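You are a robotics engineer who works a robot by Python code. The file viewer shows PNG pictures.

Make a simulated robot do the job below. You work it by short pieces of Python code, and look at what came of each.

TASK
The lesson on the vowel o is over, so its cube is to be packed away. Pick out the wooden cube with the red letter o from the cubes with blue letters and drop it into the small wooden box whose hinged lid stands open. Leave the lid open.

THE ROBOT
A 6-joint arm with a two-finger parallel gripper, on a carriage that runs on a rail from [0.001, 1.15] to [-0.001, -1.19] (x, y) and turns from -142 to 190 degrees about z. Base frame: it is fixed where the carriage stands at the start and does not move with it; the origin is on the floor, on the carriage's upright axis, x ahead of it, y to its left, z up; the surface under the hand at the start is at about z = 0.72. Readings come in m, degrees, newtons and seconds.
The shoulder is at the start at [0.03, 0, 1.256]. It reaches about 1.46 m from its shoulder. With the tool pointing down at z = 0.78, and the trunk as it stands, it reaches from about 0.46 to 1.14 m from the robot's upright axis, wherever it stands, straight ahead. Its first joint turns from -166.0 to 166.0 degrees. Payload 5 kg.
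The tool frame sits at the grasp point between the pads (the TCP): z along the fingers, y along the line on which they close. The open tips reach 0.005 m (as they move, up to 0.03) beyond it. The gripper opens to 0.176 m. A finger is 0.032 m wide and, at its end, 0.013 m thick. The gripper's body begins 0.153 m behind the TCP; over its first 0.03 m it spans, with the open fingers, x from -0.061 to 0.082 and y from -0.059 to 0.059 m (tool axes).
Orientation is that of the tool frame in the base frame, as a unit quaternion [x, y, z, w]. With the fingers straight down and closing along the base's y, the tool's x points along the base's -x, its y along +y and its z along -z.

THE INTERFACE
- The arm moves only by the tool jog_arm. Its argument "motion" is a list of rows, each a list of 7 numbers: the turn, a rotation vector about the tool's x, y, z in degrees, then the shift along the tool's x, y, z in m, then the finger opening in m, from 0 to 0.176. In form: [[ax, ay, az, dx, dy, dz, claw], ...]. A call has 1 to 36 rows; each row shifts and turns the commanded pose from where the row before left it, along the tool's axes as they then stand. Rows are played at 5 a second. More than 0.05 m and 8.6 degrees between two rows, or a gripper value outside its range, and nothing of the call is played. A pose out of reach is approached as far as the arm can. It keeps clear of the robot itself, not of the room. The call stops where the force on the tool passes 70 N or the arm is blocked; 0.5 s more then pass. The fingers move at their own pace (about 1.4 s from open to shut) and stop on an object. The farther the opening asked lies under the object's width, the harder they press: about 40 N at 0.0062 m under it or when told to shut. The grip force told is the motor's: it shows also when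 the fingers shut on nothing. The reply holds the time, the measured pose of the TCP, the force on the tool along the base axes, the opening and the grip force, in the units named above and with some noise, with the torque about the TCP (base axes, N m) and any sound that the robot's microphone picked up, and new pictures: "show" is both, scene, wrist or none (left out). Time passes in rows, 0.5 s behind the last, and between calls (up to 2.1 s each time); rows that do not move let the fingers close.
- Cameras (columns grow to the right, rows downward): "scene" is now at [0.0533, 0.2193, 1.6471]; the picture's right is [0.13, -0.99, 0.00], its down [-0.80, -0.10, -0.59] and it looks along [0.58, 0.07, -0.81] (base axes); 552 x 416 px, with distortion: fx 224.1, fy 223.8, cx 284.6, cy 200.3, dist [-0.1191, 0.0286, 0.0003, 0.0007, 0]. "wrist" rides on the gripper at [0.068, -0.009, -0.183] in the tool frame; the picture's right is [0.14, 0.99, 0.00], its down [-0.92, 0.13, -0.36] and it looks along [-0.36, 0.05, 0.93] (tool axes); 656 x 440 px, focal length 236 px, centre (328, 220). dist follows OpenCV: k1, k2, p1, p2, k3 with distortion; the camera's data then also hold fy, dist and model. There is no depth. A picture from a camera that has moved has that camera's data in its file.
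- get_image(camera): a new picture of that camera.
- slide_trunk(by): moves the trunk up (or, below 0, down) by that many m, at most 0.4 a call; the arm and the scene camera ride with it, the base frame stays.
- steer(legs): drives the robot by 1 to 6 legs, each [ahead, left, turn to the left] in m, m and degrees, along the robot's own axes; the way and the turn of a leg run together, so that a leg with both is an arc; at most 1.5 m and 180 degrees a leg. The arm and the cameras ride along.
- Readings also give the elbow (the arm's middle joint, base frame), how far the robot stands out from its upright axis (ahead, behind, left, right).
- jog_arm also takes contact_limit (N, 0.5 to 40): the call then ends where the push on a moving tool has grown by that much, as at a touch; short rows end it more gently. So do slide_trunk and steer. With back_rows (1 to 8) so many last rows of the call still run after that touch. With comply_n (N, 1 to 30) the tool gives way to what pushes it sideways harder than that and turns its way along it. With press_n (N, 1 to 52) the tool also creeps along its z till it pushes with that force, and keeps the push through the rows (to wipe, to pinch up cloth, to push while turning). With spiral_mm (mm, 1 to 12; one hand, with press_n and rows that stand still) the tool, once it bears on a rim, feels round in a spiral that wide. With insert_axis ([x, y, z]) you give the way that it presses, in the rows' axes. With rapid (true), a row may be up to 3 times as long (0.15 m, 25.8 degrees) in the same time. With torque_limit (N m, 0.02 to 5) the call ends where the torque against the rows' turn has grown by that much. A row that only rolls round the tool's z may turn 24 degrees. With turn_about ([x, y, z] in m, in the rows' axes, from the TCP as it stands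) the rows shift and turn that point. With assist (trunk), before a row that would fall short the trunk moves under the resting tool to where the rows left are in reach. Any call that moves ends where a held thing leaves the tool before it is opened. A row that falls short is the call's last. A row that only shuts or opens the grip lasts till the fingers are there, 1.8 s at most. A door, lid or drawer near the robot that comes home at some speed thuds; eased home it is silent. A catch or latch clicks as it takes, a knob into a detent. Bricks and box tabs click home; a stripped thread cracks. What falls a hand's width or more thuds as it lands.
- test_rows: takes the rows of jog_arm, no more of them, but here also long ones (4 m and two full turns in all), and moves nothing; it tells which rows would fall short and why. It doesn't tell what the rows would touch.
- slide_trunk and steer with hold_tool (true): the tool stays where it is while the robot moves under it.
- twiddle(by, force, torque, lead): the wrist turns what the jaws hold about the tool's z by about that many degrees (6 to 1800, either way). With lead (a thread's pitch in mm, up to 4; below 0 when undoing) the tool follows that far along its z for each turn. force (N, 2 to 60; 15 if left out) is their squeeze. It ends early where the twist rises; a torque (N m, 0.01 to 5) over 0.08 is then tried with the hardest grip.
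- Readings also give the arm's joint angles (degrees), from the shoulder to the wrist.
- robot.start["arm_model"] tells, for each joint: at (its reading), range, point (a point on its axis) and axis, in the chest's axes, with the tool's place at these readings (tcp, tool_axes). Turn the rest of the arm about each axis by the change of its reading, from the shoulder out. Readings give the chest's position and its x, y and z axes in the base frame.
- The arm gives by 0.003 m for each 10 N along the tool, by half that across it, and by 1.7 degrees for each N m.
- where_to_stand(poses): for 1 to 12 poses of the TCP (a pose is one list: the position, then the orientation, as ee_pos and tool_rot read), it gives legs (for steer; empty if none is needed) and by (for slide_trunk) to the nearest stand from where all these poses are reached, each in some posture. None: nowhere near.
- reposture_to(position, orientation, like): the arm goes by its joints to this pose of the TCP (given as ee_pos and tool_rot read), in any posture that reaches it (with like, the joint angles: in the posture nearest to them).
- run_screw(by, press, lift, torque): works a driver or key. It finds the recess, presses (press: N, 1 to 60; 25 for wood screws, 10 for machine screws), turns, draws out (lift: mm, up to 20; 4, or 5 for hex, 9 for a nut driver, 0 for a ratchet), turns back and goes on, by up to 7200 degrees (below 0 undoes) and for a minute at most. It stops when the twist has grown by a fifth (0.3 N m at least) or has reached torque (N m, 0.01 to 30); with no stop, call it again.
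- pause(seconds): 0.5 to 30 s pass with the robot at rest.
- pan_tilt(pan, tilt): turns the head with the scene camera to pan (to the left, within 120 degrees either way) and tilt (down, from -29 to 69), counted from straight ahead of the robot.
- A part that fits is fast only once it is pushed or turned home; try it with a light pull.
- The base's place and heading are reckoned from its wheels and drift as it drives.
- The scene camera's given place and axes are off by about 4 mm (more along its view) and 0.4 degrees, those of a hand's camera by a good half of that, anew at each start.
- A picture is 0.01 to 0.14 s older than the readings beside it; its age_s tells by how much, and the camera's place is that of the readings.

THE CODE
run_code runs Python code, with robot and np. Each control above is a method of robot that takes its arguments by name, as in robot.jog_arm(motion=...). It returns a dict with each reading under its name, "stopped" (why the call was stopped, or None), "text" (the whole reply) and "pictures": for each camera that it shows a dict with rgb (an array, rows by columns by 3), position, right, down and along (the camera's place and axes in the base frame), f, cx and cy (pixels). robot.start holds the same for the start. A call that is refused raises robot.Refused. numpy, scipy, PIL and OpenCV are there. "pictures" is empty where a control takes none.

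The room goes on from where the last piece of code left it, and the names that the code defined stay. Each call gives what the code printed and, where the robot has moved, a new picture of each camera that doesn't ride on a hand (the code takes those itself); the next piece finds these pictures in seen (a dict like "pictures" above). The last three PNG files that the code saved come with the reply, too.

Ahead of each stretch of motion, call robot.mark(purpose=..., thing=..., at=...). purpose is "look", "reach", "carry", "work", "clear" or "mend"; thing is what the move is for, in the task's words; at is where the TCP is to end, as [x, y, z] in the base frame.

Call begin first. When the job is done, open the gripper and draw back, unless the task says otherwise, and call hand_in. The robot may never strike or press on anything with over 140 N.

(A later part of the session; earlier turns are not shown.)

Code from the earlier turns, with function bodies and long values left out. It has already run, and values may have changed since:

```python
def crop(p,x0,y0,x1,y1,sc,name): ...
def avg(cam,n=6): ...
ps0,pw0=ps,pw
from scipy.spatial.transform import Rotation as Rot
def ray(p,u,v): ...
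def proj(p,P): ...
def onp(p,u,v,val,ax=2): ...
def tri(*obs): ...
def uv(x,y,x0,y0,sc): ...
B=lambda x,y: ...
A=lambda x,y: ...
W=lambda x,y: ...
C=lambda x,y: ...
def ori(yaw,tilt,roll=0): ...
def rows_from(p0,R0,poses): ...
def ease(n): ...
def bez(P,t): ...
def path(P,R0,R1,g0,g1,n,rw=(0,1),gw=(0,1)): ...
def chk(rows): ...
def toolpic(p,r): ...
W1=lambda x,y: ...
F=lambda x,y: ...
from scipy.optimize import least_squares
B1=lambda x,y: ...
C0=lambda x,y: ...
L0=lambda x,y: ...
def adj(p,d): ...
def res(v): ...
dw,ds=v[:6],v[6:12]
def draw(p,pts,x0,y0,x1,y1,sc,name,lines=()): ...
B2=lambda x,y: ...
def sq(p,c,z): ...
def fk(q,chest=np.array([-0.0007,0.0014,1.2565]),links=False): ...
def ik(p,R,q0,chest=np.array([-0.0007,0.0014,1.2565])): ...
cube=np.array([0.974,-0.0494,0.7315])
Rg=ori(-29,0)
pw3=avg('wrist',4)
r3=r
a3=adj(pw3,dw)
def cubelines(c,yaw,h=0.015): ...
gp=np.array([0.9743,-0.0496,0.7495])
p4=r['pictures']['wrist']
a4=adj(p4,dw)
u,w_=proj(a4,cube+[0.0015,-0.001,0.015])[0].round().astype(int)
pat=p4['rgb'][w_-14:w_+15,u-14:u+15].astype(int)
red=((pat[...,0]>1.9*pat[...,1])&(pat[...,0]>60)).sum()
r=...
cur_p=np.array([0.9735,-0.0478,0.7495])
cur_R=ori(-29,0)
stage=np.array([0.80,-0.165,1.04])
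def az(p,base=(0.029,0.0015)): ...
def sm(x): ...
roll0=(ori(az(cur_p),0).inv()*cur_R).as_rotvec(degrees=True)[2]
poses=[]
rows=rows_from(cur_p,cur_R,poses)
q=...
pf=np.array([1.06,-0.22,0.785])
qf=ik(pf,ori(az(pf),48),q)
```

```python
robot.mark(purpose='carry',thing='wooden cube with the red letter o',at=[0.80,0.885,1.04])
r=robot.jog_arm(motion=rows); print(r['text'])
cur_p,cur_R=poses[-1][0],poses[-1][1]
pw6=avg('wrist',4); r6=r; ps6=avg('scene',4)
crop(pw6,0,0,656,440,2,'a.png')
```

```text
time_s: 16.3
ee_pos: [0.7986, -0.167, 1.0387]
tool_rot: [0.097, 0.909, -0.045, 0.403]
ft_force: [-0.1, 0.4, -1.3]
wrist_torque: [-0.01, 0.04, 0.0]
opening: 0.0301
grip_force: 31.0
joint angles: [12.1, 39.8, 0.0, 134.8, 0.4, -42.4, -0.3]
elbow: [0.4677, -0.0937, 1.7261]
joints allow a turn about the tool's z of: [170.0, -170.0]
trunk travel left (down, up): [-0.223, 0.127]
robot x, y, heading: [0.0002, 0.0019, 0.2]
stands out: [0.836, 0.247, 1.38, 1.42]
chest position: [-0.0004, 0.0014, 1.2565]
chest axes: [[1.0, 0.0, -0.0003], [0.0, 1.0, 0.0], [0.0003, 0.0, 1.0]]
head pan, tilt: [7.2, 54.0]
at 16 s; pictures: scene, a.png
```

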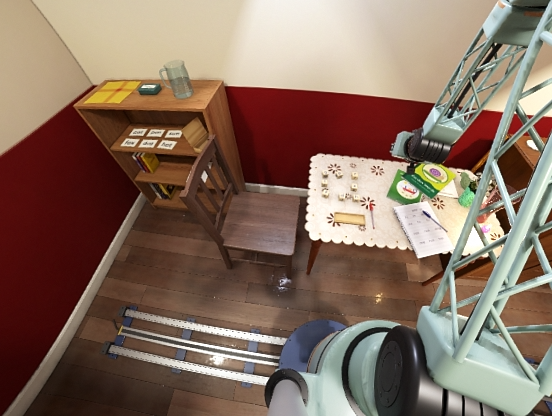

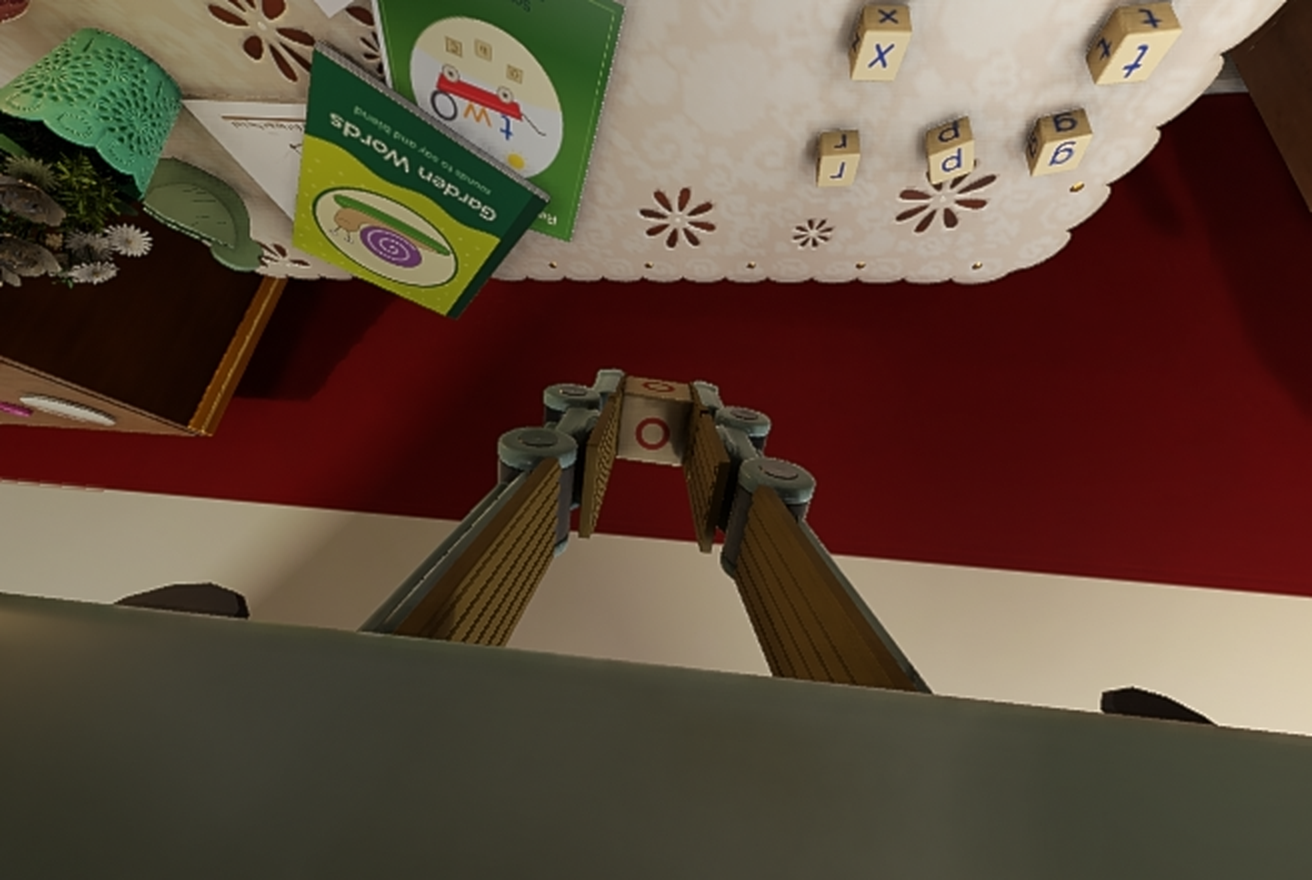

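```python
robot.mark(purpose='carry',thing='wooden cube with the red letter o, to the open wooden box',at=[0.80,0.885,1.04])
r=robot.steer(legs=[[0.003,1.05,0]]); print(r['text'])
pw7=avg('wrist',5); r7=r; ps7=avg('scene',5)
crop(pw7,0,0,656,440,2,'a.png'); crop(ps7,200,40,480,260,4,'b.png')
```

```text
time_s: 21.9
ee_pos: [0.7989, 0.8472, 1.0386]
tool_rot: [0.096, 0.908, -0.04, 0.406]
ft_force: [0.0, -0.1, -0.3]
wrist_torque: [0.0, 0.02, 0.03]
opening: 0.0301
grip_force: 31.1
joint angles: [12.4, 39.9, 0.0, 135.0, -0.7, -42.9, 0.5]
elbow: [0.4726, 0.9179, 1.7292]
trunk travel left (down, up): [-0.223, 0.127]
robot x, y, heading: [0.0049, 1.0125, 0.2]
stands out: [0.835, 0.247, 0.368, 2.433]
chest position: [0.0004, 1.0114, 1.2552]
chest axes: [[1.0, 0.0031, 0.0], [-0.0031, 1.0, 0.0], [0.0, 0.0, 1.0]]
head pan, tilt: [7.2, 54.0]
at 22 s; pictures: scene, a.png, b.png
```

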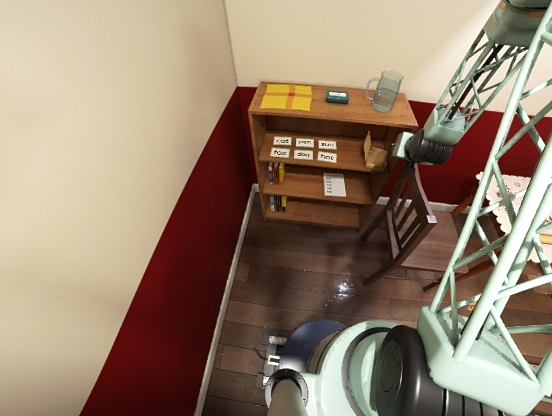

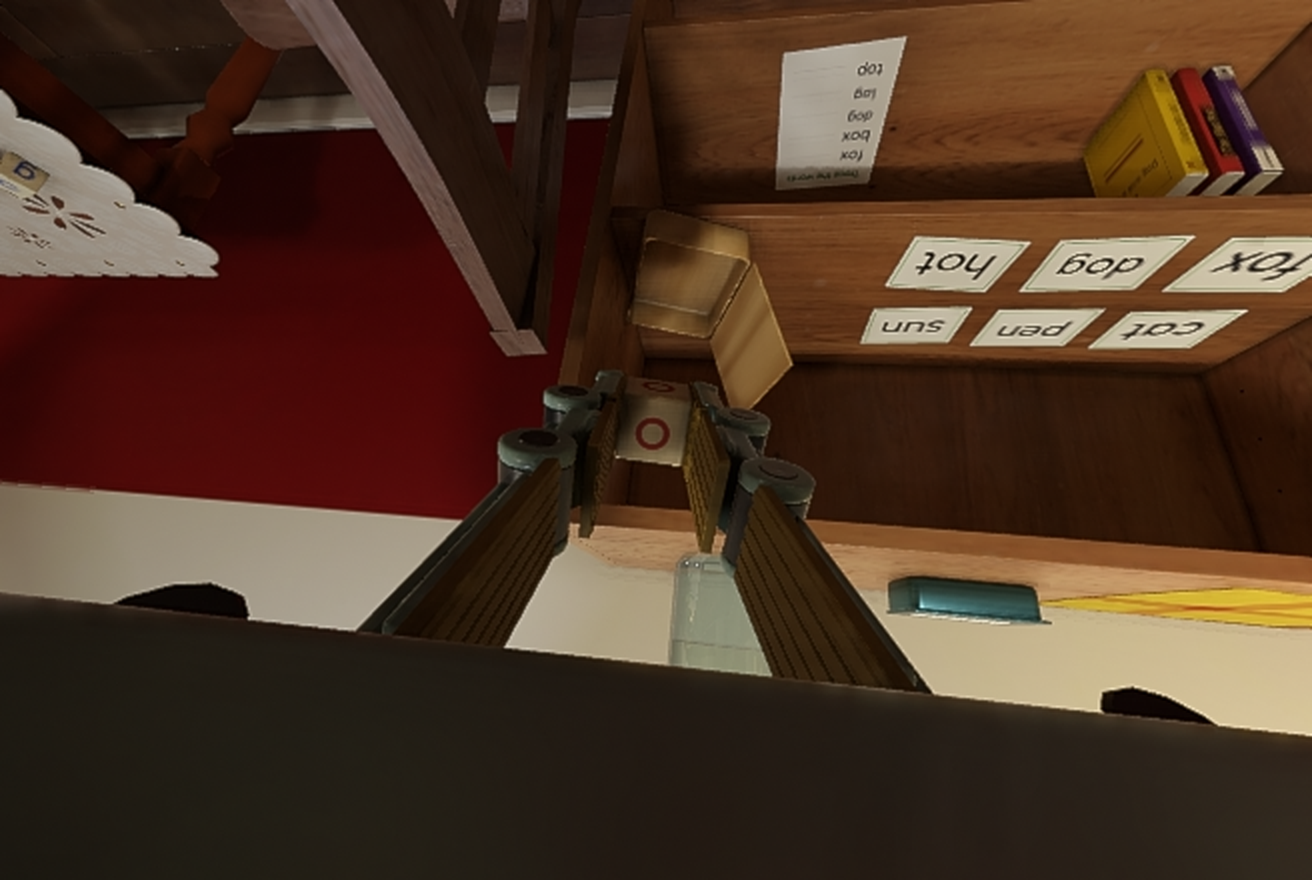

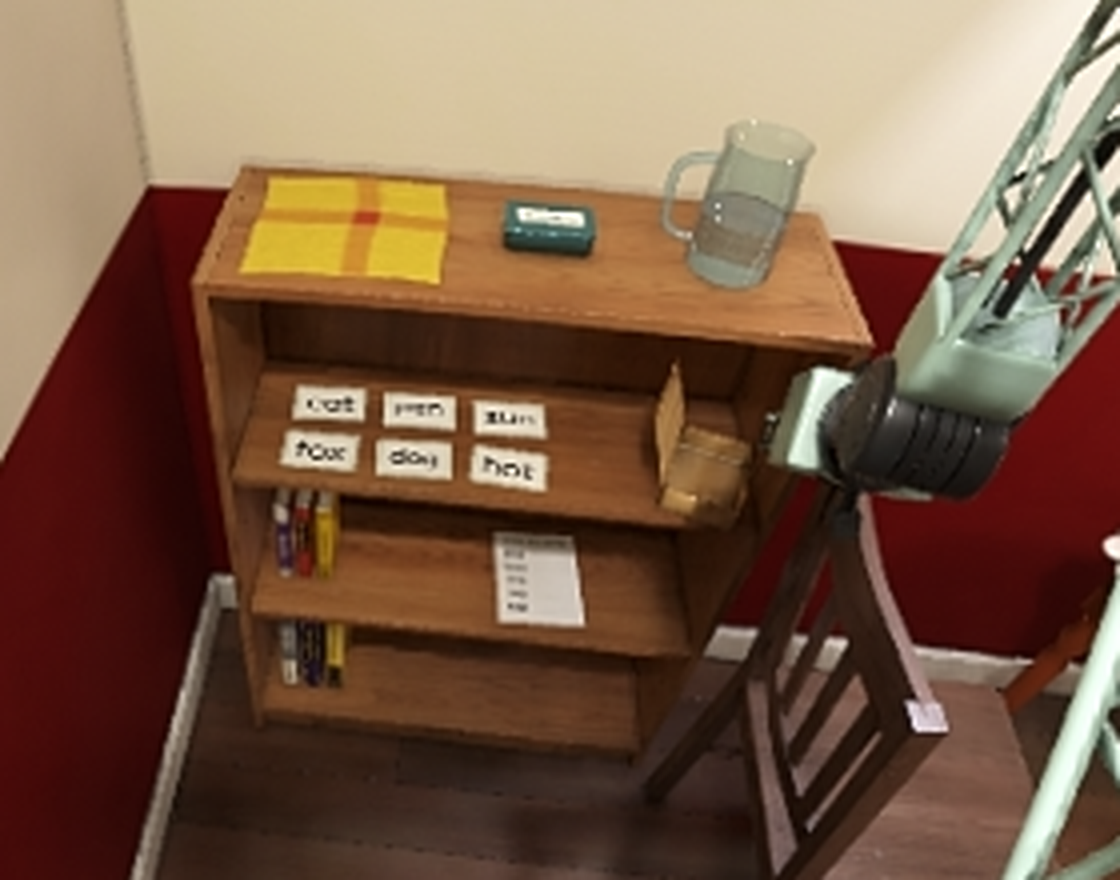

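```python
def cropg(p,x0,y0,x1,y1,sc,name,g=0.7):
    q=dict(p); q['rgb']=(255*(p['rgb']/255.)**g).astype(np.uint8); crop(q,x0,y0,x1,y1,sc,name)
cropg(pw7,270,85,410,215,8,'a.png'); cropg(ps7,310,115,410,185,12,'b.png')
print(ps7['position'],ps7['along'],pw7['position'],pw7['along'])
```

```text
[0.0529 1.2318 1.6471] [ 0.5831  0.0754 -0.8089] [0.6211 0.8755 1.1108] [ 0.924  -0.1417 -0.3553]
at 22 s; pictures: a.png, b.png
```

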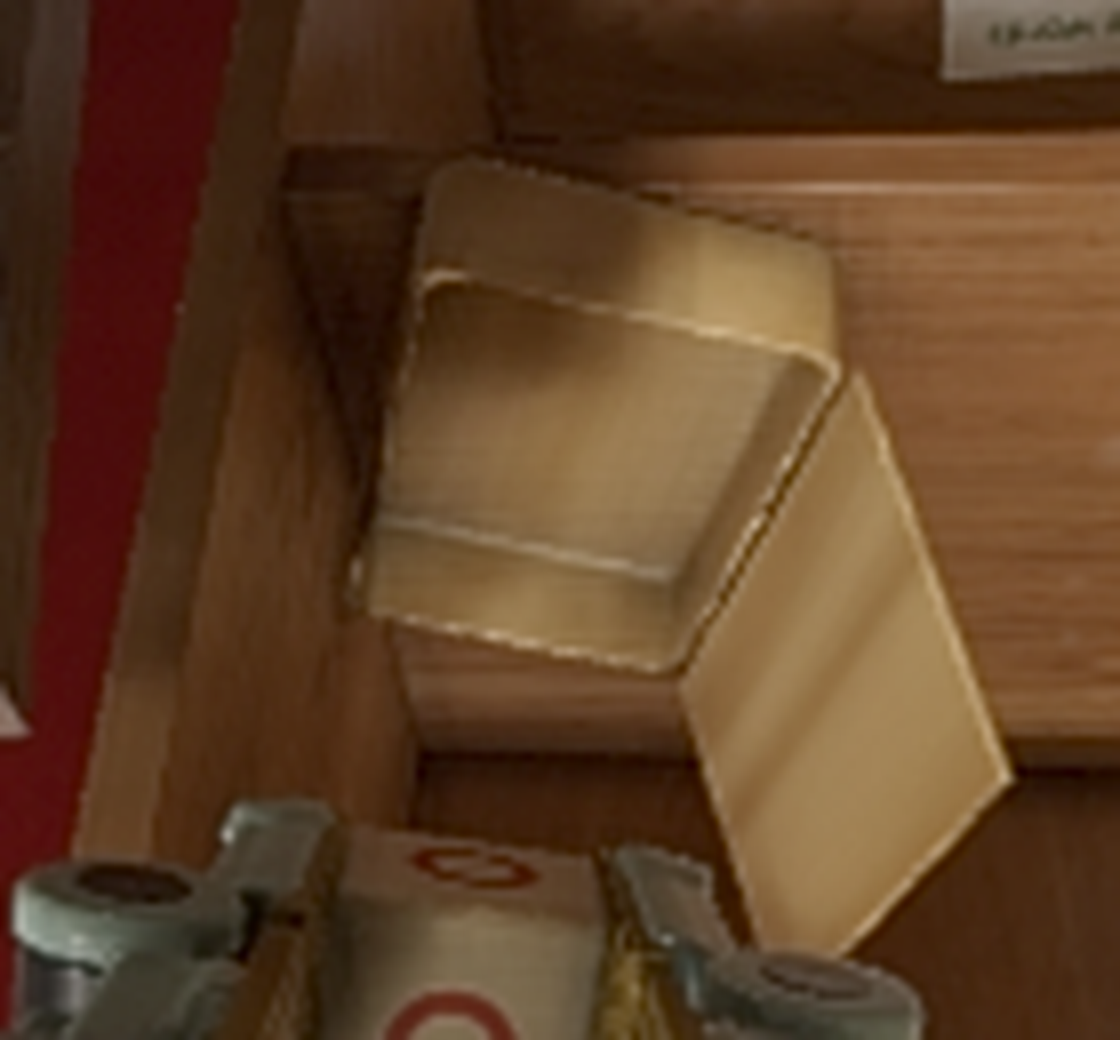

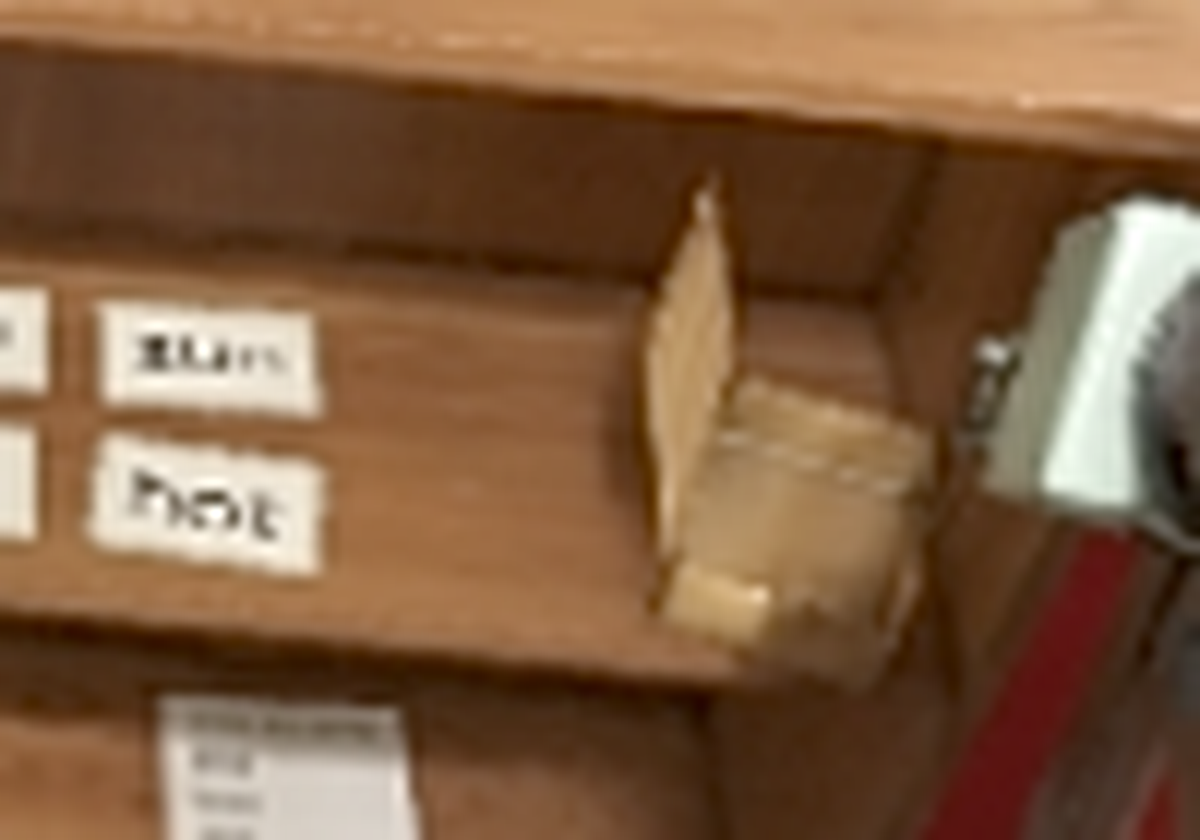

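```python
W7=lambda x,y: uv(x,y,270,85,8); S7=lambda x,y: uv(x,y,310,115,12); G7=lambda x,y: uv(x,y,200,40,4)
fe={'hotFR':dict(w7=F(915,236),s7=S7(315,575),s0=C(218,697)),
'hotFL':dict(w7=F(1030,241),s7=S7(88,540),s0=C(72,680)),
'hotBL':dict(w7=F(988,291),s7=S7(103,437),s0=C(120,600)),
'hotBR':dict(w7=F(886,287),s7=S7(325,468),s0=C(272,620)),
'sunFR':dict(w7=F(874,309),s7=S7(322,415),s0=C(300,577)),
'sunFL':dict(w7=F(972,307),s7=S7(103,400),s0=C(147,578)),
'sunBL':dict(w7=F(949,343),s7=S7(100,303),s0=C(190,503)),
'lidTF':dict(w7=W7(1014,780),s7=S7(643,345),s0=C(318,500)),
'lidTB':dict(s7=S7(710,175),s0=C(475,370)),
'lidHF':dict(w7=W7(857,372),s7=S7(668,560),s0=C(432,668)),
'lidHB':dict(w7=W7(680,683),s7=S7(738,372),s0=C(575,530)),
'topFL':dict(s7=G7(192,283),s0=B(68,280)),'topBL':dict(s7=G7(242,167),s0=B(228,150)),
'topBR':dict(s7=G7(820,213),s0=B(815,152),w7=F(603,563)),'topFR':dict(s7=G7(873,345),s0=B(725,293)),
'shelfBR':dict(w7=W7(420,752),s7=S7(872,305)),
'postFar':dict(w7=F(520,342),s0=B(762,432)),'postNear':dict(s7=G7(926,715),s0=B(620,718)),
'paperFL':dict(w7=F(906,37),s7=G7(497,623)),'paperFR':dict(w7=F(783,52),s7=G7(585,626)),
}
def shiftcam(p,d):
    q=dict(p); R=Rot.from_euler('z',d[2],degrees=True); q['position']=R.apply(p['position'])+[d[0],d[1],0]
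    for k in('right','down','along'): q[k]=R.apply(p[k])
    return q
def cams(x,extra={}):
    c=dict(w7=adj(adj(pw7,dw+x[:6]),np.zeros(6)),s7=adj(ps7,ds+x[6:12]),s0=shiftcam(adj(ps0,ds+x[6:12]),x[12:15]))
    for k,p in extra.items(): c[k]=adj(p,dw+x[:6])
    return c
def solve(fe,extra={}):
    c=cams(np.zeros(15),extra); X0=np.array([tri(*[(c[k],*o) for k,o in f.items()])[0] for f in fe.values()])
    def rs(x):
        c=cams(x,extra); out=[]
        for f,P in zip(fe.values(),x[15:].reshape(-1,3)):
            for k,o in f.items(): out+=list((proj(c[k],P)[0]-o)/0.6)
        out+=list(x[:3]/0.001)+list(x[3:6]/0.2)+list(x[6:9]/0.004)+list(x[9:12]/0.25)+[x[12]/0.005,x[13]/0.03,x[14]/0.3]
        return np.array(out)
    s=least_squares(rs,np.r_[np.zeros(15),X0.ravel()],x_scale='jac',loss='soft_l1'); x=s.x
    print(x[:15],'rms',np.sqrt(np.mean(s.fun**2)))
    X=dict(zip(fe,x[15:].reshape(-1,3))); return cams(x,extra),X
cs,X=solve(fe)
for k,P in X.items(): print(k,P)
w7=cs['w7']; zs=np.mean([X[k][2] for k in X if k[:3] in('hot','sun')]); print('shelf',zs)
print('shelf front',onp(w7,*W7(285,190),zs),onp(w7,*W7(1100,183),zs),'back',onp(w7,*W7(420,752),zs))
print('box foot',onp(w7,*W7(470,157),zs),onp(w7,*W7(815,240),zs),'floor back',onp(w7,*W7(385,520),zs+0.003),onp(w7,*W7(675,582),zs+0.003))
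for h in(0.03,0.04,0.05):
    print(h); sq(w7,[W7(*b) for b in [(420,258),(848,355),(675,677),(362,610)]],zs+h)
```

```text
[-0.0001 -0.     -0.0001  0.0259  0.0419 -0.1863 -0.0018 -0.0009  0.001
  0.1111  0.0048 -0.0154 -0.001  -0.0074 -0.0081] rms 0.3585040533387917
hotFR [1.0156 1.0569 0.725 ]
hotFL [1.0248 1.1677 0.7234]
hotBL [1.0943 1.163  0.7289]
hotBR [1.0887 1.0521 0.7285]
sunFR [1.1327 1.0522 0.7262]
sunFL [1.1295 1.1634 0.7236]
sunBL [1.2039 1.1689 0.7261]
lidTF [1.0281 0.9394 0.8713]
lidTB [1.162  0.8915 0.8719]
lidHF [1.0129 0.898  0.7619]
lidHB [1.1478 0.8518 0.7679]
topFL [0.9854 1.5325 1.0451]
topBL [1.285  1.5318 1.0465]
topBR [1.2799 0.7232 1.0476]
topFR [0.9839 0.7277 1.0454]
shelfBR [1.2831 0.7426 0.7162]
postFar [0.9382 0.7076 0.9108]
postNear [0.5604 0.7094 0.9108]
paperFL [1.0304 1.0799 0.3823]
paperFR [1.0319 0.9263 0.3954]
shelf 0.7259437562403005
shelf front [0.9871 0.7485 0.7259] [0.9879 0.9541 0.7259] back [1.2674 0.7456 0.7259]
box foot [0.9774 0.7985 0.7259] [1.0053 0.886  0.7259] floor back [1.1182 0.755  0.7289] [1.1485 0.8484 0.7289]
0.03
[[0.9802 0.7887 0.7559]
 [1.0136 0.896  0.7559]
 [1.1636 0.85   0.7559]
 [1.1293 0.7489 0.7559]] [1.0717 0.8209 0.7559] [0.1543 0.1124 0.1568 0.1067]
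[72.7, -17.1, -108.8, 165.1]
0.04
[[0.9701 0.7912 0.7659]
 [1.0026 0.8955 0.7659]
 [1.1483 0.8508 0.7659]
 [1.115  0.7526 0.7659]] [1.059  0.8225 0.7659] [0.15   0.1092 0.1524 0.1037]
[72.7, -17.1, -108.8, 165.1]
0.05
[[0.9599 0.7938 0.7759]
 [0.9915 0.895  0.7759]
 [1.133  0.8516 0.7759]
 [1.1006 0.7562 0.7759]] [1.0463 0.8241 0.7759] [0.1456 0.1061 0.148  0.1007]
[72.7, -17.1, -108.8, 165.1]
at 22 s; pictures: none, as the robot has not moved
```

```python
pt3=adj(toolpic(pw3,r3),dw)
print('knuckles at 0.054',[onp(pt3,*F(*b),0.017,0) for b in [(511,392),(801,424),(453,440),(858,488),(332,628),(957,695)]])
cur_p=np.array(r7['ee_pos']); cur_R=Rot.from_quat(r7['tool_rot'])
Rb=ori(-16,47); zb=Rb.apply([0,0,1])
cc=np.array([1.062,0.821,0.729+0.033]); rel=cc-zb*0.018; pre=rel-zb*0.11; print(rel,pre)
poses=path([cur_p,pre-zb*0.10+[0,-0.008,0],pre],cur_R,Rb,0.024,0.024,12)
rows=rows_from(cur_p,cur_R,poses); chk(rows)
full=poses+path([pre,rel],Rb,Rb,0.024,0.024,8)
def boxpts(xr,yr,zr,n=6): return np.array([[x,y,z] for x in np.linspace(*xr,n) for y in np.linspace(*yr,n) for z in np.linspace(*zr,n)])
hand=np.vstack([boxpts((-.017,.017),(-.036,.036),(-.005,.033)),boxpts((-.02,.02),(-.046,.046),(-.045,-.005)),boxpts((-.02,.02),(-.058,.058),(-.153,-.045),9),boxpts((-.061,.095),(-.062,.062),(-.25,-.153)),boxpts((-.07,.07),(-.1,.1),(-.40,-.25))])
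def dbox(P,lo,hi): return np.linalg.norm(np.maximum(np.maximum(np.array(lo)-P,P-np.array(hi)),0),axis=1).min()
def quad(a,b,c,d,n=14): return np.array([(a*(1-s)+b*s)*(1-t)+(d*(1-s)+c*s)*t for s in np.linspace(0,1,n) for t in np.linspace(0,1,n)])
from scipy.spatial import cKDTree
lid=cKDTree(quad(X['lidHF'],X['lidHB'],X['lidTB'],X['lidTF'],30))
rimc=np.array([onp(w7,*W7(*b),0.764) for b in [(420,258),(848,355),(675,677),(362,610)]])
rim=cKDTree(np.vstack([np.linspace(rimc[i],rimc[(i+1)%4],40) for i in range(4)]))
def clear(p,R):
    P=p+R.apply(hand)
    return dict(top=dbox(P,(.984,.727,1.025),(1.29,1.53,1.3)),side=dbox(P,(.984,.727,0),(1.29,.749,1.05)),chair=dbox(P,(.54,.66,0),(.96,.73,.915)),shelf=dbox(P,(.984,.727,.7),(1.29,1.53,.729)),lid=lid.query(P)[0].min(),rim=rim.query(P)[0].min())
q=r7['joint angles']
for p,R,g in full:
    q=ik(p,R,q,np.array(r7['chest position'])); print(p,{k:round(float(d),3) for k,d in clear(p,R).items()},q.round(0))
print(robot.test_rows(motion=rows_from(cur_p,cur_R,full))['text'])
```

```text
knuckles at 0.054 [array([ 0.017 , -0.0522, -0.0217]), array([ 0.017 ,  0.0559, -0.0138]), array([ 0.017 , -0.0537, -0.069 ]), array([ 0.017 ,  0.0568, -0.0667]), array([ 0.017 , -0.0437, -0.1345]), array([ 0.017 ,  0.0438, -0.1347])]
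[1.0493 0.8246 0.7743] [0.972  0.8468 0.8493]
12 rows; max turn 0.46 max shift 0.0291
[0.8075 0.8481 1.0285] {'top': 0.134, 'side': 0.159, 'chair': 0.112, 'shelf': 0.308, 'lid': 0.24, 'rim': 0.28} [ 12.  41.   0. 134.  -0. -43.   0.]
[0.8204 0.8494 1.0134] {'top': 0.123, 'side': 0.148, 'chair': 0.103, 'shelf': 0.288, 'lid': 0.221, 'rim': 0.26} [ 11.  43.   0. 132.   1. -43.   0.]
[0.8366 0.8508 0.9947] {'top': 0.112, 'side': 0.134, 'chair': 0.094, 'shelf': 0.264, 'lid': 0.197, 'rim': 0.236} [ 11.  45.   0. 130.   2. -43.   0.]
[0.8549 0.852  0.9738] {'top': 0.105, 'side': 0.119, 'chair': 0.087, 'shelf': 0.236, 'lid': 0.171, 'rim': 0.209} [ 10.  47.   0. 128.   3. -43.  -0.]
[0.8742 0.8527 0.9521] {'top': 0.105, 'side': 0.103, 'chair': 0.083, 'shelf': 0.208, 'lid': 0.145, 'rim': 0.181} [ 10.  50.   0. 125.   4. -42.  -0.]
[0.8936 0.853  0.9307] {'top': 0.103, 'side': 0.088, 'chair': 0.08, 'shelf': 0.181, 'lid': 0.12, 'rim': 0.153} [  9.  52.   0. 122.   5. -42.  -1.]
[0.9122 0.8527 0.9106] {'top': 0.103, 'side': 0.076, 'chair': 0.077, 'shelf': 0.155, 'lid': 0.099, 'rim': 0.127} [  9.  54.   0. 119.   6. -41.  -1.]
[0.9293 0.8518 0.8925] {'top': 0.104, 'side': 0.066, 'chair': 0.074, 'shelf': 0.133, 'lid': 0.082, 'rim': 0.104} [  8.  56.   0. 117.   7. -40.  -1.]
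[0.9443 0.8505 0.877 ] {'top': 0.092, 'side': 0.059, 'chair': 0.07, 'shelf': 0.115, 'lid': 0.068, 'rim': 0.084} [  8.  58.   0. 114.   8. -39.  -1.]
[0.9567 0.8491 0.8644] {'top': 0.08, 'side': 0.056, 'chair': 0.068, 'shelf': 0.101, 'lid': 0.057, 'rim': 0.068} [  8.  59.   0. 112.   9. -38.  -2.]
[0.9661 0.8478 0.8551] {'top': 0.072, 'side': 0.054, 'chair': 0.067, 'shelf': 0.091, 'lid': 0.049, 'rim': 0.057} [  8.  60.   0. 110.  10. -38.  -2.]
[0.972  0.8468 0.8493] {'top': 0.068, 'side': 0.053, 'chair': 0.066, 'shelf': 0.085, 'lid': 0.044, 'rim': 0.05} [  8.  61.   0. 109.  10. -37.  -2.]
[0.9776 0.8452 0.8439] {'top': 0.065, 'side': 0.05, 'chair': 0.065, 'shelf': 0.08, 'lid': 0.041, 'rim': 0.045} [  8.  61.   0. 108.  10. -37.  -2.]
[0.9866 0.8426 0.8351] {'top': 0.063, 'side': 0.047, 'chair': 0.062, 'shelf': 0.071, 'lid': 0.037, 'rim': 0.038} [  8.  62.   0. 107.  10. -36.  -3.]
[0.9981 0.8393 0.824 ] {'top': 0.063, 'side': 0.043, 'chair': 0.059, 'shelf': 0.06, 'lid': 0.032, 'rim': 0.031} [  8.  64.   0. 105.  10. -36.  -3.]
[1.0107 0.8357 0.8118] {'top': 0.063, 'side': 0.037, 'chair': 0.058, 'shelf': 0.048, 'lid': 0.027, 'rim': 0.021} [  8.  65.   0. 102.  10. -35.  -3.]
[1.0233 0.8321 0.7996] {'top': 0.063, 'side': 0.033, 'chair': 0.058, 'shelf': 0.036, 'lid': 0.023, 'rim': 0.017} [  8.  66.   0. 100.  10. -34.  -3.]
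[1.0347 0.8288 0.7885] {'top': 0.054, 'side': 0.029, 'chair': 0.058, 'shelf': 0.025, 'lid': 0.018, 'rim': 0.015} [  9.  68.   0.  98.  10. -33.  -3.]
[1.0438 0.8262 0.7797] {'top': 0.049, 'side': 0.027, 'chair': 0.058, 'shelf': 0.016, 'lid': 0.014, 'rim': 0.008} [  9.  69.   0.  96.  10. -32.  -4.]
[1.0493 0.8246 0.7743] {'top': 0.047, 'side': 0.025, 'chair': 0.055, 'shelf': 0.01, 'lid': 0.012, 'rim': 0.007} [  9.  69.   0.  95.  10. -32.  -4.]
every row is in reach
at 22 s; pictures: scene
```

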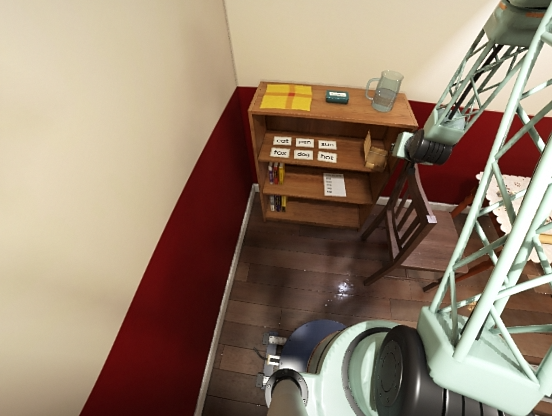

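```python
robot.mark(purpose='carry',thing='wooden cube with the red letter o, into the open wooden box',at=[1.049,0.824,0.783])
r=robot.jog_arm(motion=rows); print(r['text'])
cur_p,cur_R=poses[-1][0],poses[-1][1]
pw8=avg('wrist',5); r8=r; a8=adj(pw8,dw)
cropg(pw8,0,0,656,440,2,'a.png')
q8=dict(a8); q8['rgb']=(255*(a8['rgb']/255.)**0.7).astype(np.uint8)
draw(q8,[],230,90,450,290,5,'b.png',[(list(rimc)+[rimc[0]],(0,255,0)),([X[k] for k in('lidHF','lidHB','lidTB','lidTF','lidHF')],(0,255,255))])
```

```text
time_s: 24.9
ee_pos: [0.9718, 0.8478, 0.8499]
tool_rot: [0.127, 0.908, -0.054, 0.396]
ft_force: [-0.6, 0.0, -0.3]
wrist_torque: [0.01, 0.02, 0.0]
opening: 0.0301
grip_force: 30.6
joint angles: [8.1, 60.9, 0.0, 109.3, 9.4, -37.4, -2.0]
elbow: [0.6161, 0.9292, 1.5328]
joints allow a turn about the tool's z of: [170.0, -170.0]
trunk travel left (down, up): [-0.223, 0.127]
robot x, y, heading: [0.0049, 1.0128, 0.2]
stands out: [1.009, 0.247, 0.368, 2.433]
chest position: [0.0005, 1.0117, 1.2553]
chest axes: [[1.0, 0.0031, 0.0], [-0.0031, 1.0, 0.0], [0.0, 0.0, 1.0]]
head pan, tilt: [7.2, 54.0]
at 25 s; pictures: scene, a.png, b.png
```

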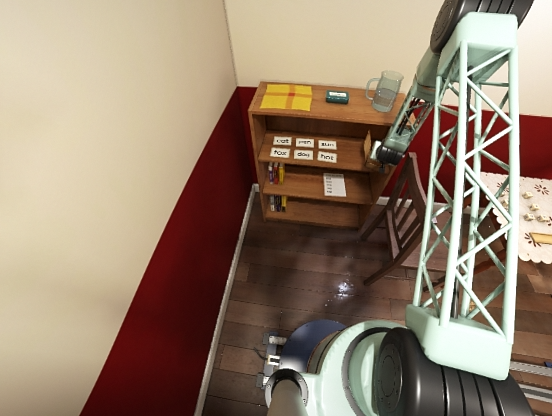

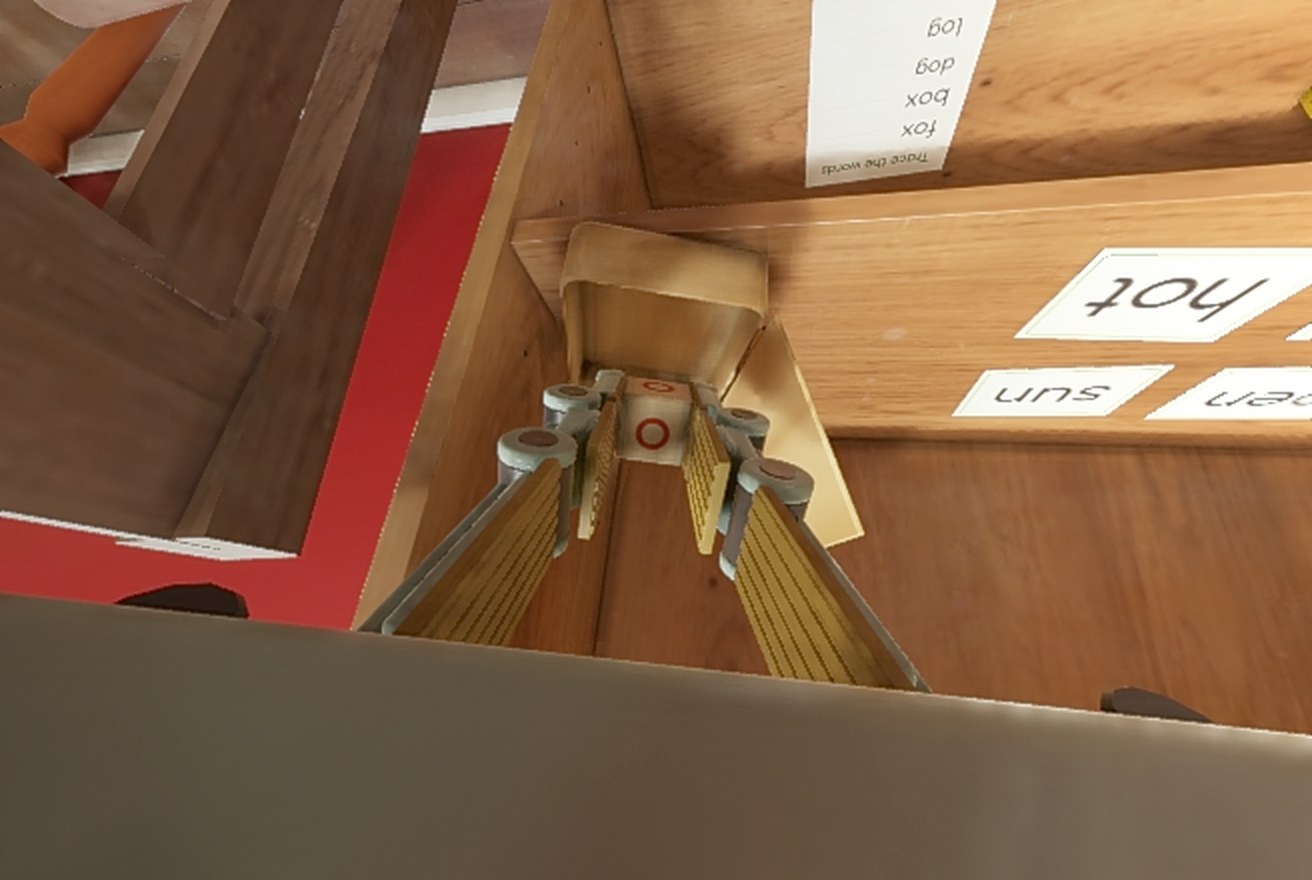

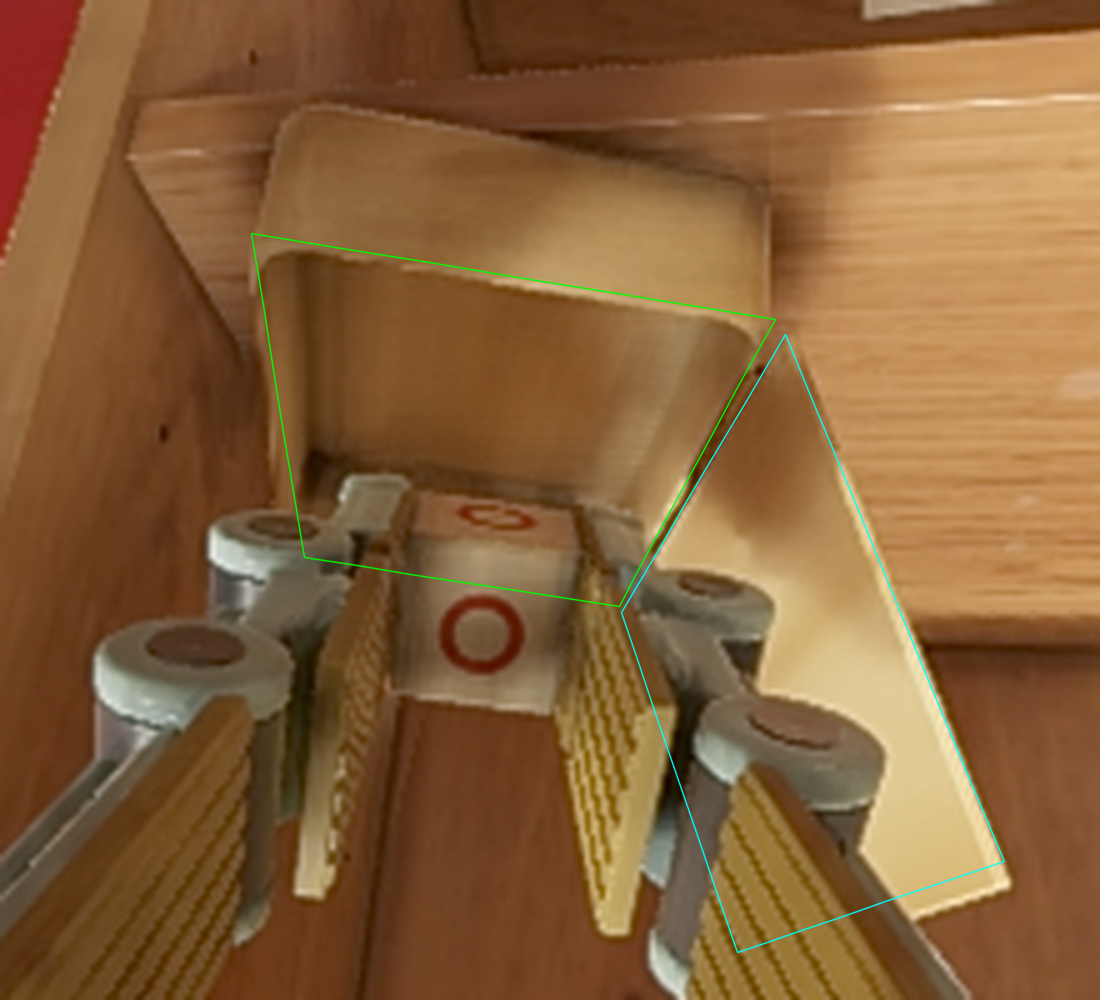

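```python
W8=lambda x,y: uv(x,y,230,90,5)
fe['hotFR']['w8']=F(1105,248); fe['hotBR']['w8']=F(1014,337); fe['hotBL']['w8']=F(1217,342)
fe['sunFR']['w8']=F(986,369); fe['sunFL']['w8']=F(1173,365); fe['sunBL']['w8']=F(1107,416)
fe['lidTF']['w8']=W8(1012,885); fe['lidHF']['w8']=W8(787,337)
fe['rimFR']=dict(w7=W7(420,262),w8=W8(250,238)); fe['rimFL']=dict(w7=W7(848,355),w8=W8(772,326))
fe['shelfFR']=dict(w7=W7(285,190),w8=W8(128,158))
cs,X=solve(fe,dict(w8=pw8))
for k in('hotFR','hotBR','sunFR','lidTF','lidTB','lidHF','lidHB','rimFR','rimFL','shelfFR','topFR','postFar'): print(k,X[k])
zr=(X['rimFR'][2]+X['rimFL'][2])/2
rimc=sq(cs['w7'],[W7(*b) for b in [(420,262),(848,355),(675,677),(362,610)]],zr)
lid=cKDTree(quad(X['lidHF'],X['lidHB'],X['lidTB'],X['lidTF'],30))
rim=cKDTree(np.vstack([np.linspace(rimc[i],rimc[(i+1)%4],60) for i in range(4)]))
hand=np.vstack([boxpts((-.017,.017),(-.036,.036),(-.005,.033)),boxpts((-.018,.018),(-.049,.049),(-.08,-.008),12),boxpts((-.02,.02),(-.055,.055),(-.153,-.08),9),boxpts((-.061,.095),(-.062,.062),(-.25,-.153)),boxpts((-.07,.07),(-.1,.1),(-.40,-.25))])
ctr=rimc.mean(0)
for h in(0.768,0.772,0.776):
    rel=np.r_[ctr[:2]+[0.003,-0.002],h]-zb*0.018
    print(rel,{k:round(float(d),3) for k,d in clear(rel,Rb).items()})
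```

```text
[-0.0001  0.     -0.0001  0.0946  0.1253 -0.1713 -0.0011 -0.0007  0.0021
  0.0775  0.0274 -0.0023 -0.0013 -0.002  -0.0188] rms 0.38219471995116744
hotFR [1.0079 1.0552 0.7312]
hotBR [1.0873 1.0523 0.728 ]
sunFR [1.1277 1.0523 0.7278]
lidTF [1.0177 0.9389 0.8774]
lidTB [1.1565 0.8919 0.8742]
lidHF [1.0081 0.8986 0.7654]
lidHB [1.1427 0.8529 0.7704]
rimFR [0.9697 0.7922 0.767 ]
rimFL [0.9895 0.8951 0.7769]
shelfFR [0.9813 0.7513 0.7315]
topFR [0.9793 0.7291 1.0471]
postFar [0.9351 0.7098 0.9122]
[[0.9645 0.7934 0.7719]
 [0.9951 0.896  0.7719]
 [1.1378 0.8523 0.7719]
 [1.1052 0.7559 0.7719]] [1.0506 0.8244 0.7719] [0.1456 0.107  0.1493 0.1017]
[73.4, -17.0, -108.7, 165.1]
[1.041  0.826  0.7803] {'top': 0.051, 'side': 0.028, 'chair': 0.058, 'shelf': 0.016, 'lid': 0.012, 'rim': 0.003}
[1.041  0.826  0.7843] {'top': 0.049, 'side': 0.028, 'chair': 0.059, 'shelf': 0.02, 'lid': 0.013, 'rim': 0.005}
[1.041  0.826  0.7883] {'top': 0.048, 'side': 0.028, 'chair': 0.06, 'shelf': 0.024, 'lid': 0.014, 'rim': 0.009}
at 25 s; pictures: none, as the robot has not moved
```

```python
rel=np.array([1.056,0.8215,0.779])-zb*0.018
cur_p=np.array(r8['ee_pos'])
poses=path([cur_p,rel-zb*0.035+[0.004,-0.001,0.004],rel],cur_R,Rb,0.024,0.024,8)
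for p,R,g in poses: print(p,{k:round(float(d),3) for k,d in clear(p,R).items()})
rows=rows_from(cur_p,cur_R,poses); chk(rows)
robot.mark(purpose='carry',thing='wooden cube with the red letter o, into the open wooden box',at=[float(x) for x in rel])
r=robot.jog_arm(motion=rows); print(r['text'])
cur_p=rel
pw9=avg('wrist',3); a9=adj(pw9,dw); q9=dict(a9); q9['rgb']=(255*(a9['rgb']/255.)**0.8).astype(np.uint8)
draw(q9,[],200,90,480,320,4,'b.png',[(list(rimc)+[rimc[0]],(0,255,0)),([X[k] for k in('lidHF','lidHB','lidTB','lidTF','lidHF')],(0,255,255))])
```

```text
[0.9789 0.8455 0.8455] {'top': 0.063, 'side': 0.049, 'chair': 0.068, 'shelf': 0.082, 'lid': 0.037, 'rim': 0.04}
[0.99   0.8419 0.8384] {'top': 0.058, 'side': 0.044, 'chair': 0.067, 'shelf': 0.074, 'lid': 0.035, 'rim': 0.036}
[1.0027 0.8378 0.8295] {'top': 0.056, 'side': 0.04, 'chair': 0.066, 'shelf': 0.066, 'lid': 0.03, 'rim': 0.028}
[1.0152 0.8338 0.8199] {'top': 0.054, 'side': 0.036, 'chair': 0.063, 'shelf': 0.056, 'lid': 0.027, 'rim': 0.021}
[1.026  0.8304 0.8104] {'top': 0.053, 'side': 0.033, 'chair': 0.06, 'shelf': 0.046, 'lid': 0.023, 'rim': 0.016}
[1.0345 0.8278 0.8019] {'top': 0.052, 'side': 0.03, 'chair': 0.06, 'shelf': 0.038, 'lid': 0.02, 'rim': 0.015}
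[1.0402 0.8261 0.7953] {'top': 0.047, 'side': 0.028, 'chair': 0.059, 'shelf': 0.031, 'lid': 0.017, 'rim': 0.015}
[1.0433 0.8251 0.7913] {'top': 0.045, 'side': 0.027, 'chair': 0.059, 'shelf': 0.027, 'lid': 0.016, 'rim': 0.012}
8 rows; max turn 0.0 max shift 0.0163
time_s: 26.9
ee_pos: [1.043, 0.8251, 0.7893]
tool_rot: [0.126, 0.908, -0.054, 0.396]
ft_force: [-0.3, 0.5, -0.9]
wrist_torque: [0.0, 0.02, 0.01]
opening: 0.0301
grip_force: 30.7
joint angles: [9.0, 68.0, 0.0, 96.7, 9.6, -31.8, -3.3]
elbow: [0.6436, 0.9171, 1.4562]
joints allow a turn about the tool's z of: [170.0, -170.0]
trunk travel left (down, up): [-0.223, 0.127]
robot x, y, heading: [0.0049, 1.0128, 0.2]
stands out: [1.08, 0.247, 0.368, 2.433]
chest position: [0.0005, 1.0116, 1.2552]
chest axes: [[1.0, 0.0031, 0.0], [-0.0031, 1.0, 0.0001], [0.0, -0.0001, 1.0]]
head pan, tilt: [7.2, 54.0]
at 27 s; pictures: scene, b.png
```

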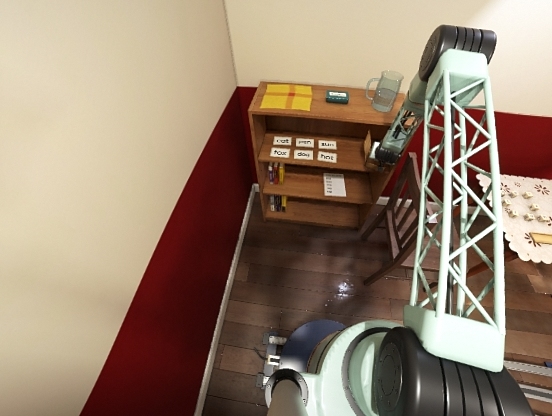

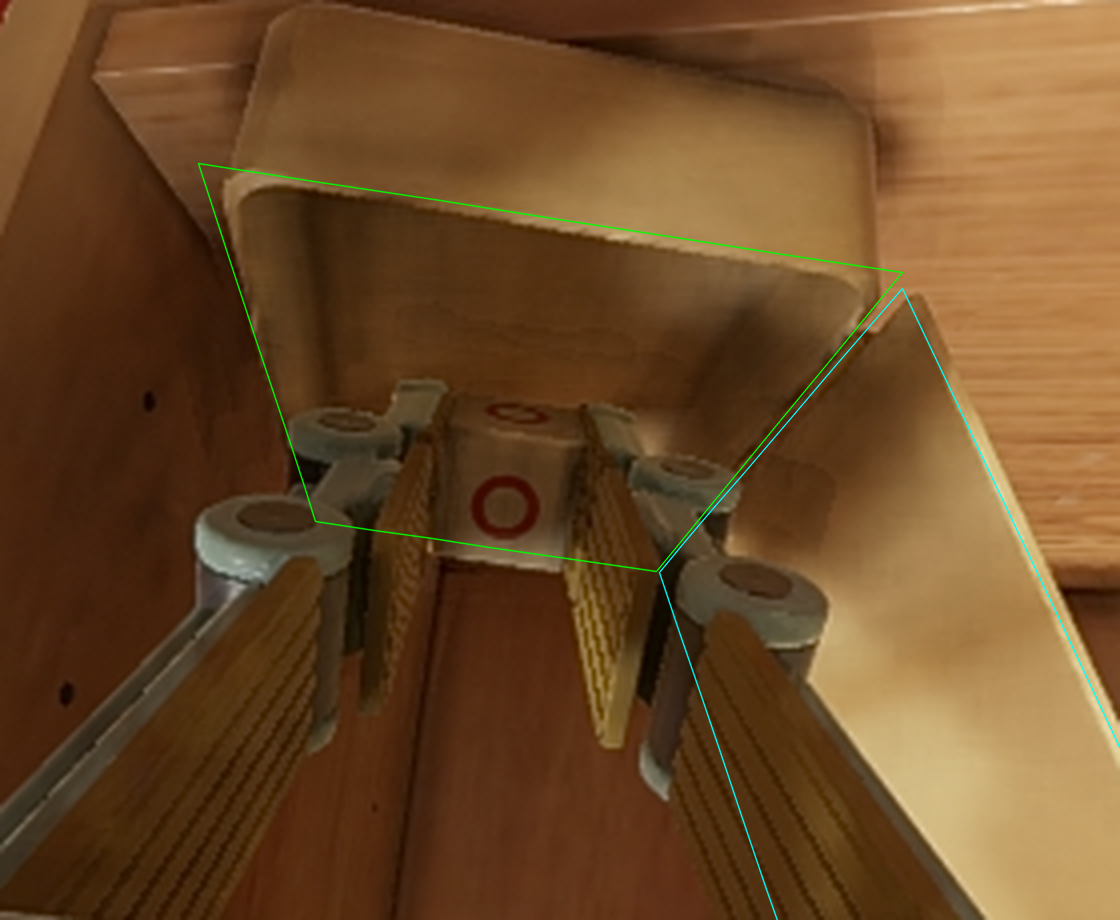

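```python
out=np.array([0.85,0.88,0.985])
robot.mark(purpose='clear',thing='wooden cube with the red letter o, dropped into the open wooden box',at=[float(x) for x in rel])
r=robot.jog_arm(motion=[[0,0,0,0,0,0,0.044],[0,0,0,0,0,0,0.044]]); print(r['text'])
pw10=avg('wrist',3); cropg(pw10,200,90,480,320,4,'b.png',0.8)
```

```text
time_s: 27.9
ee_pos: [1.0436, 0.8268, 0.7897]
tool_rot: [0.126, 0.908, -0.053, 0.396]
ft_force: [-0.2, 0.2, -0.3]
mean force: [-0.18, -0.14, -0.1]
wrist_torque: [-0.05, 0.02, 0.01]
opening: 0.0437
grip_force: 0.0
joint angles: [9.0, 68.0, 0.0, 96.5, 9.5, -31.7, -3.3]
elbow: [0.6409, 0.9175, 1.4572]
joints allow a turn about the tool's z of: [170.0, -170.0]
trunk travel left (down, up): [-0.223, 0.127]
robot x, y, heading: [0.0049, 1.0128, 0.2]
stands out: [1.084, 0.247, 0.368, 2.433]
chest position: [0.0005, 1.0117, 1.2552]
chest axes: [[1.0, 0.0031, 0.0], [-0.0031, 1.0, 0.0], [0.0, 0.0, 1.0]]
head pan, tilt: [7.2, 54.0]
at 28 s; pictures: scene, b.png
```

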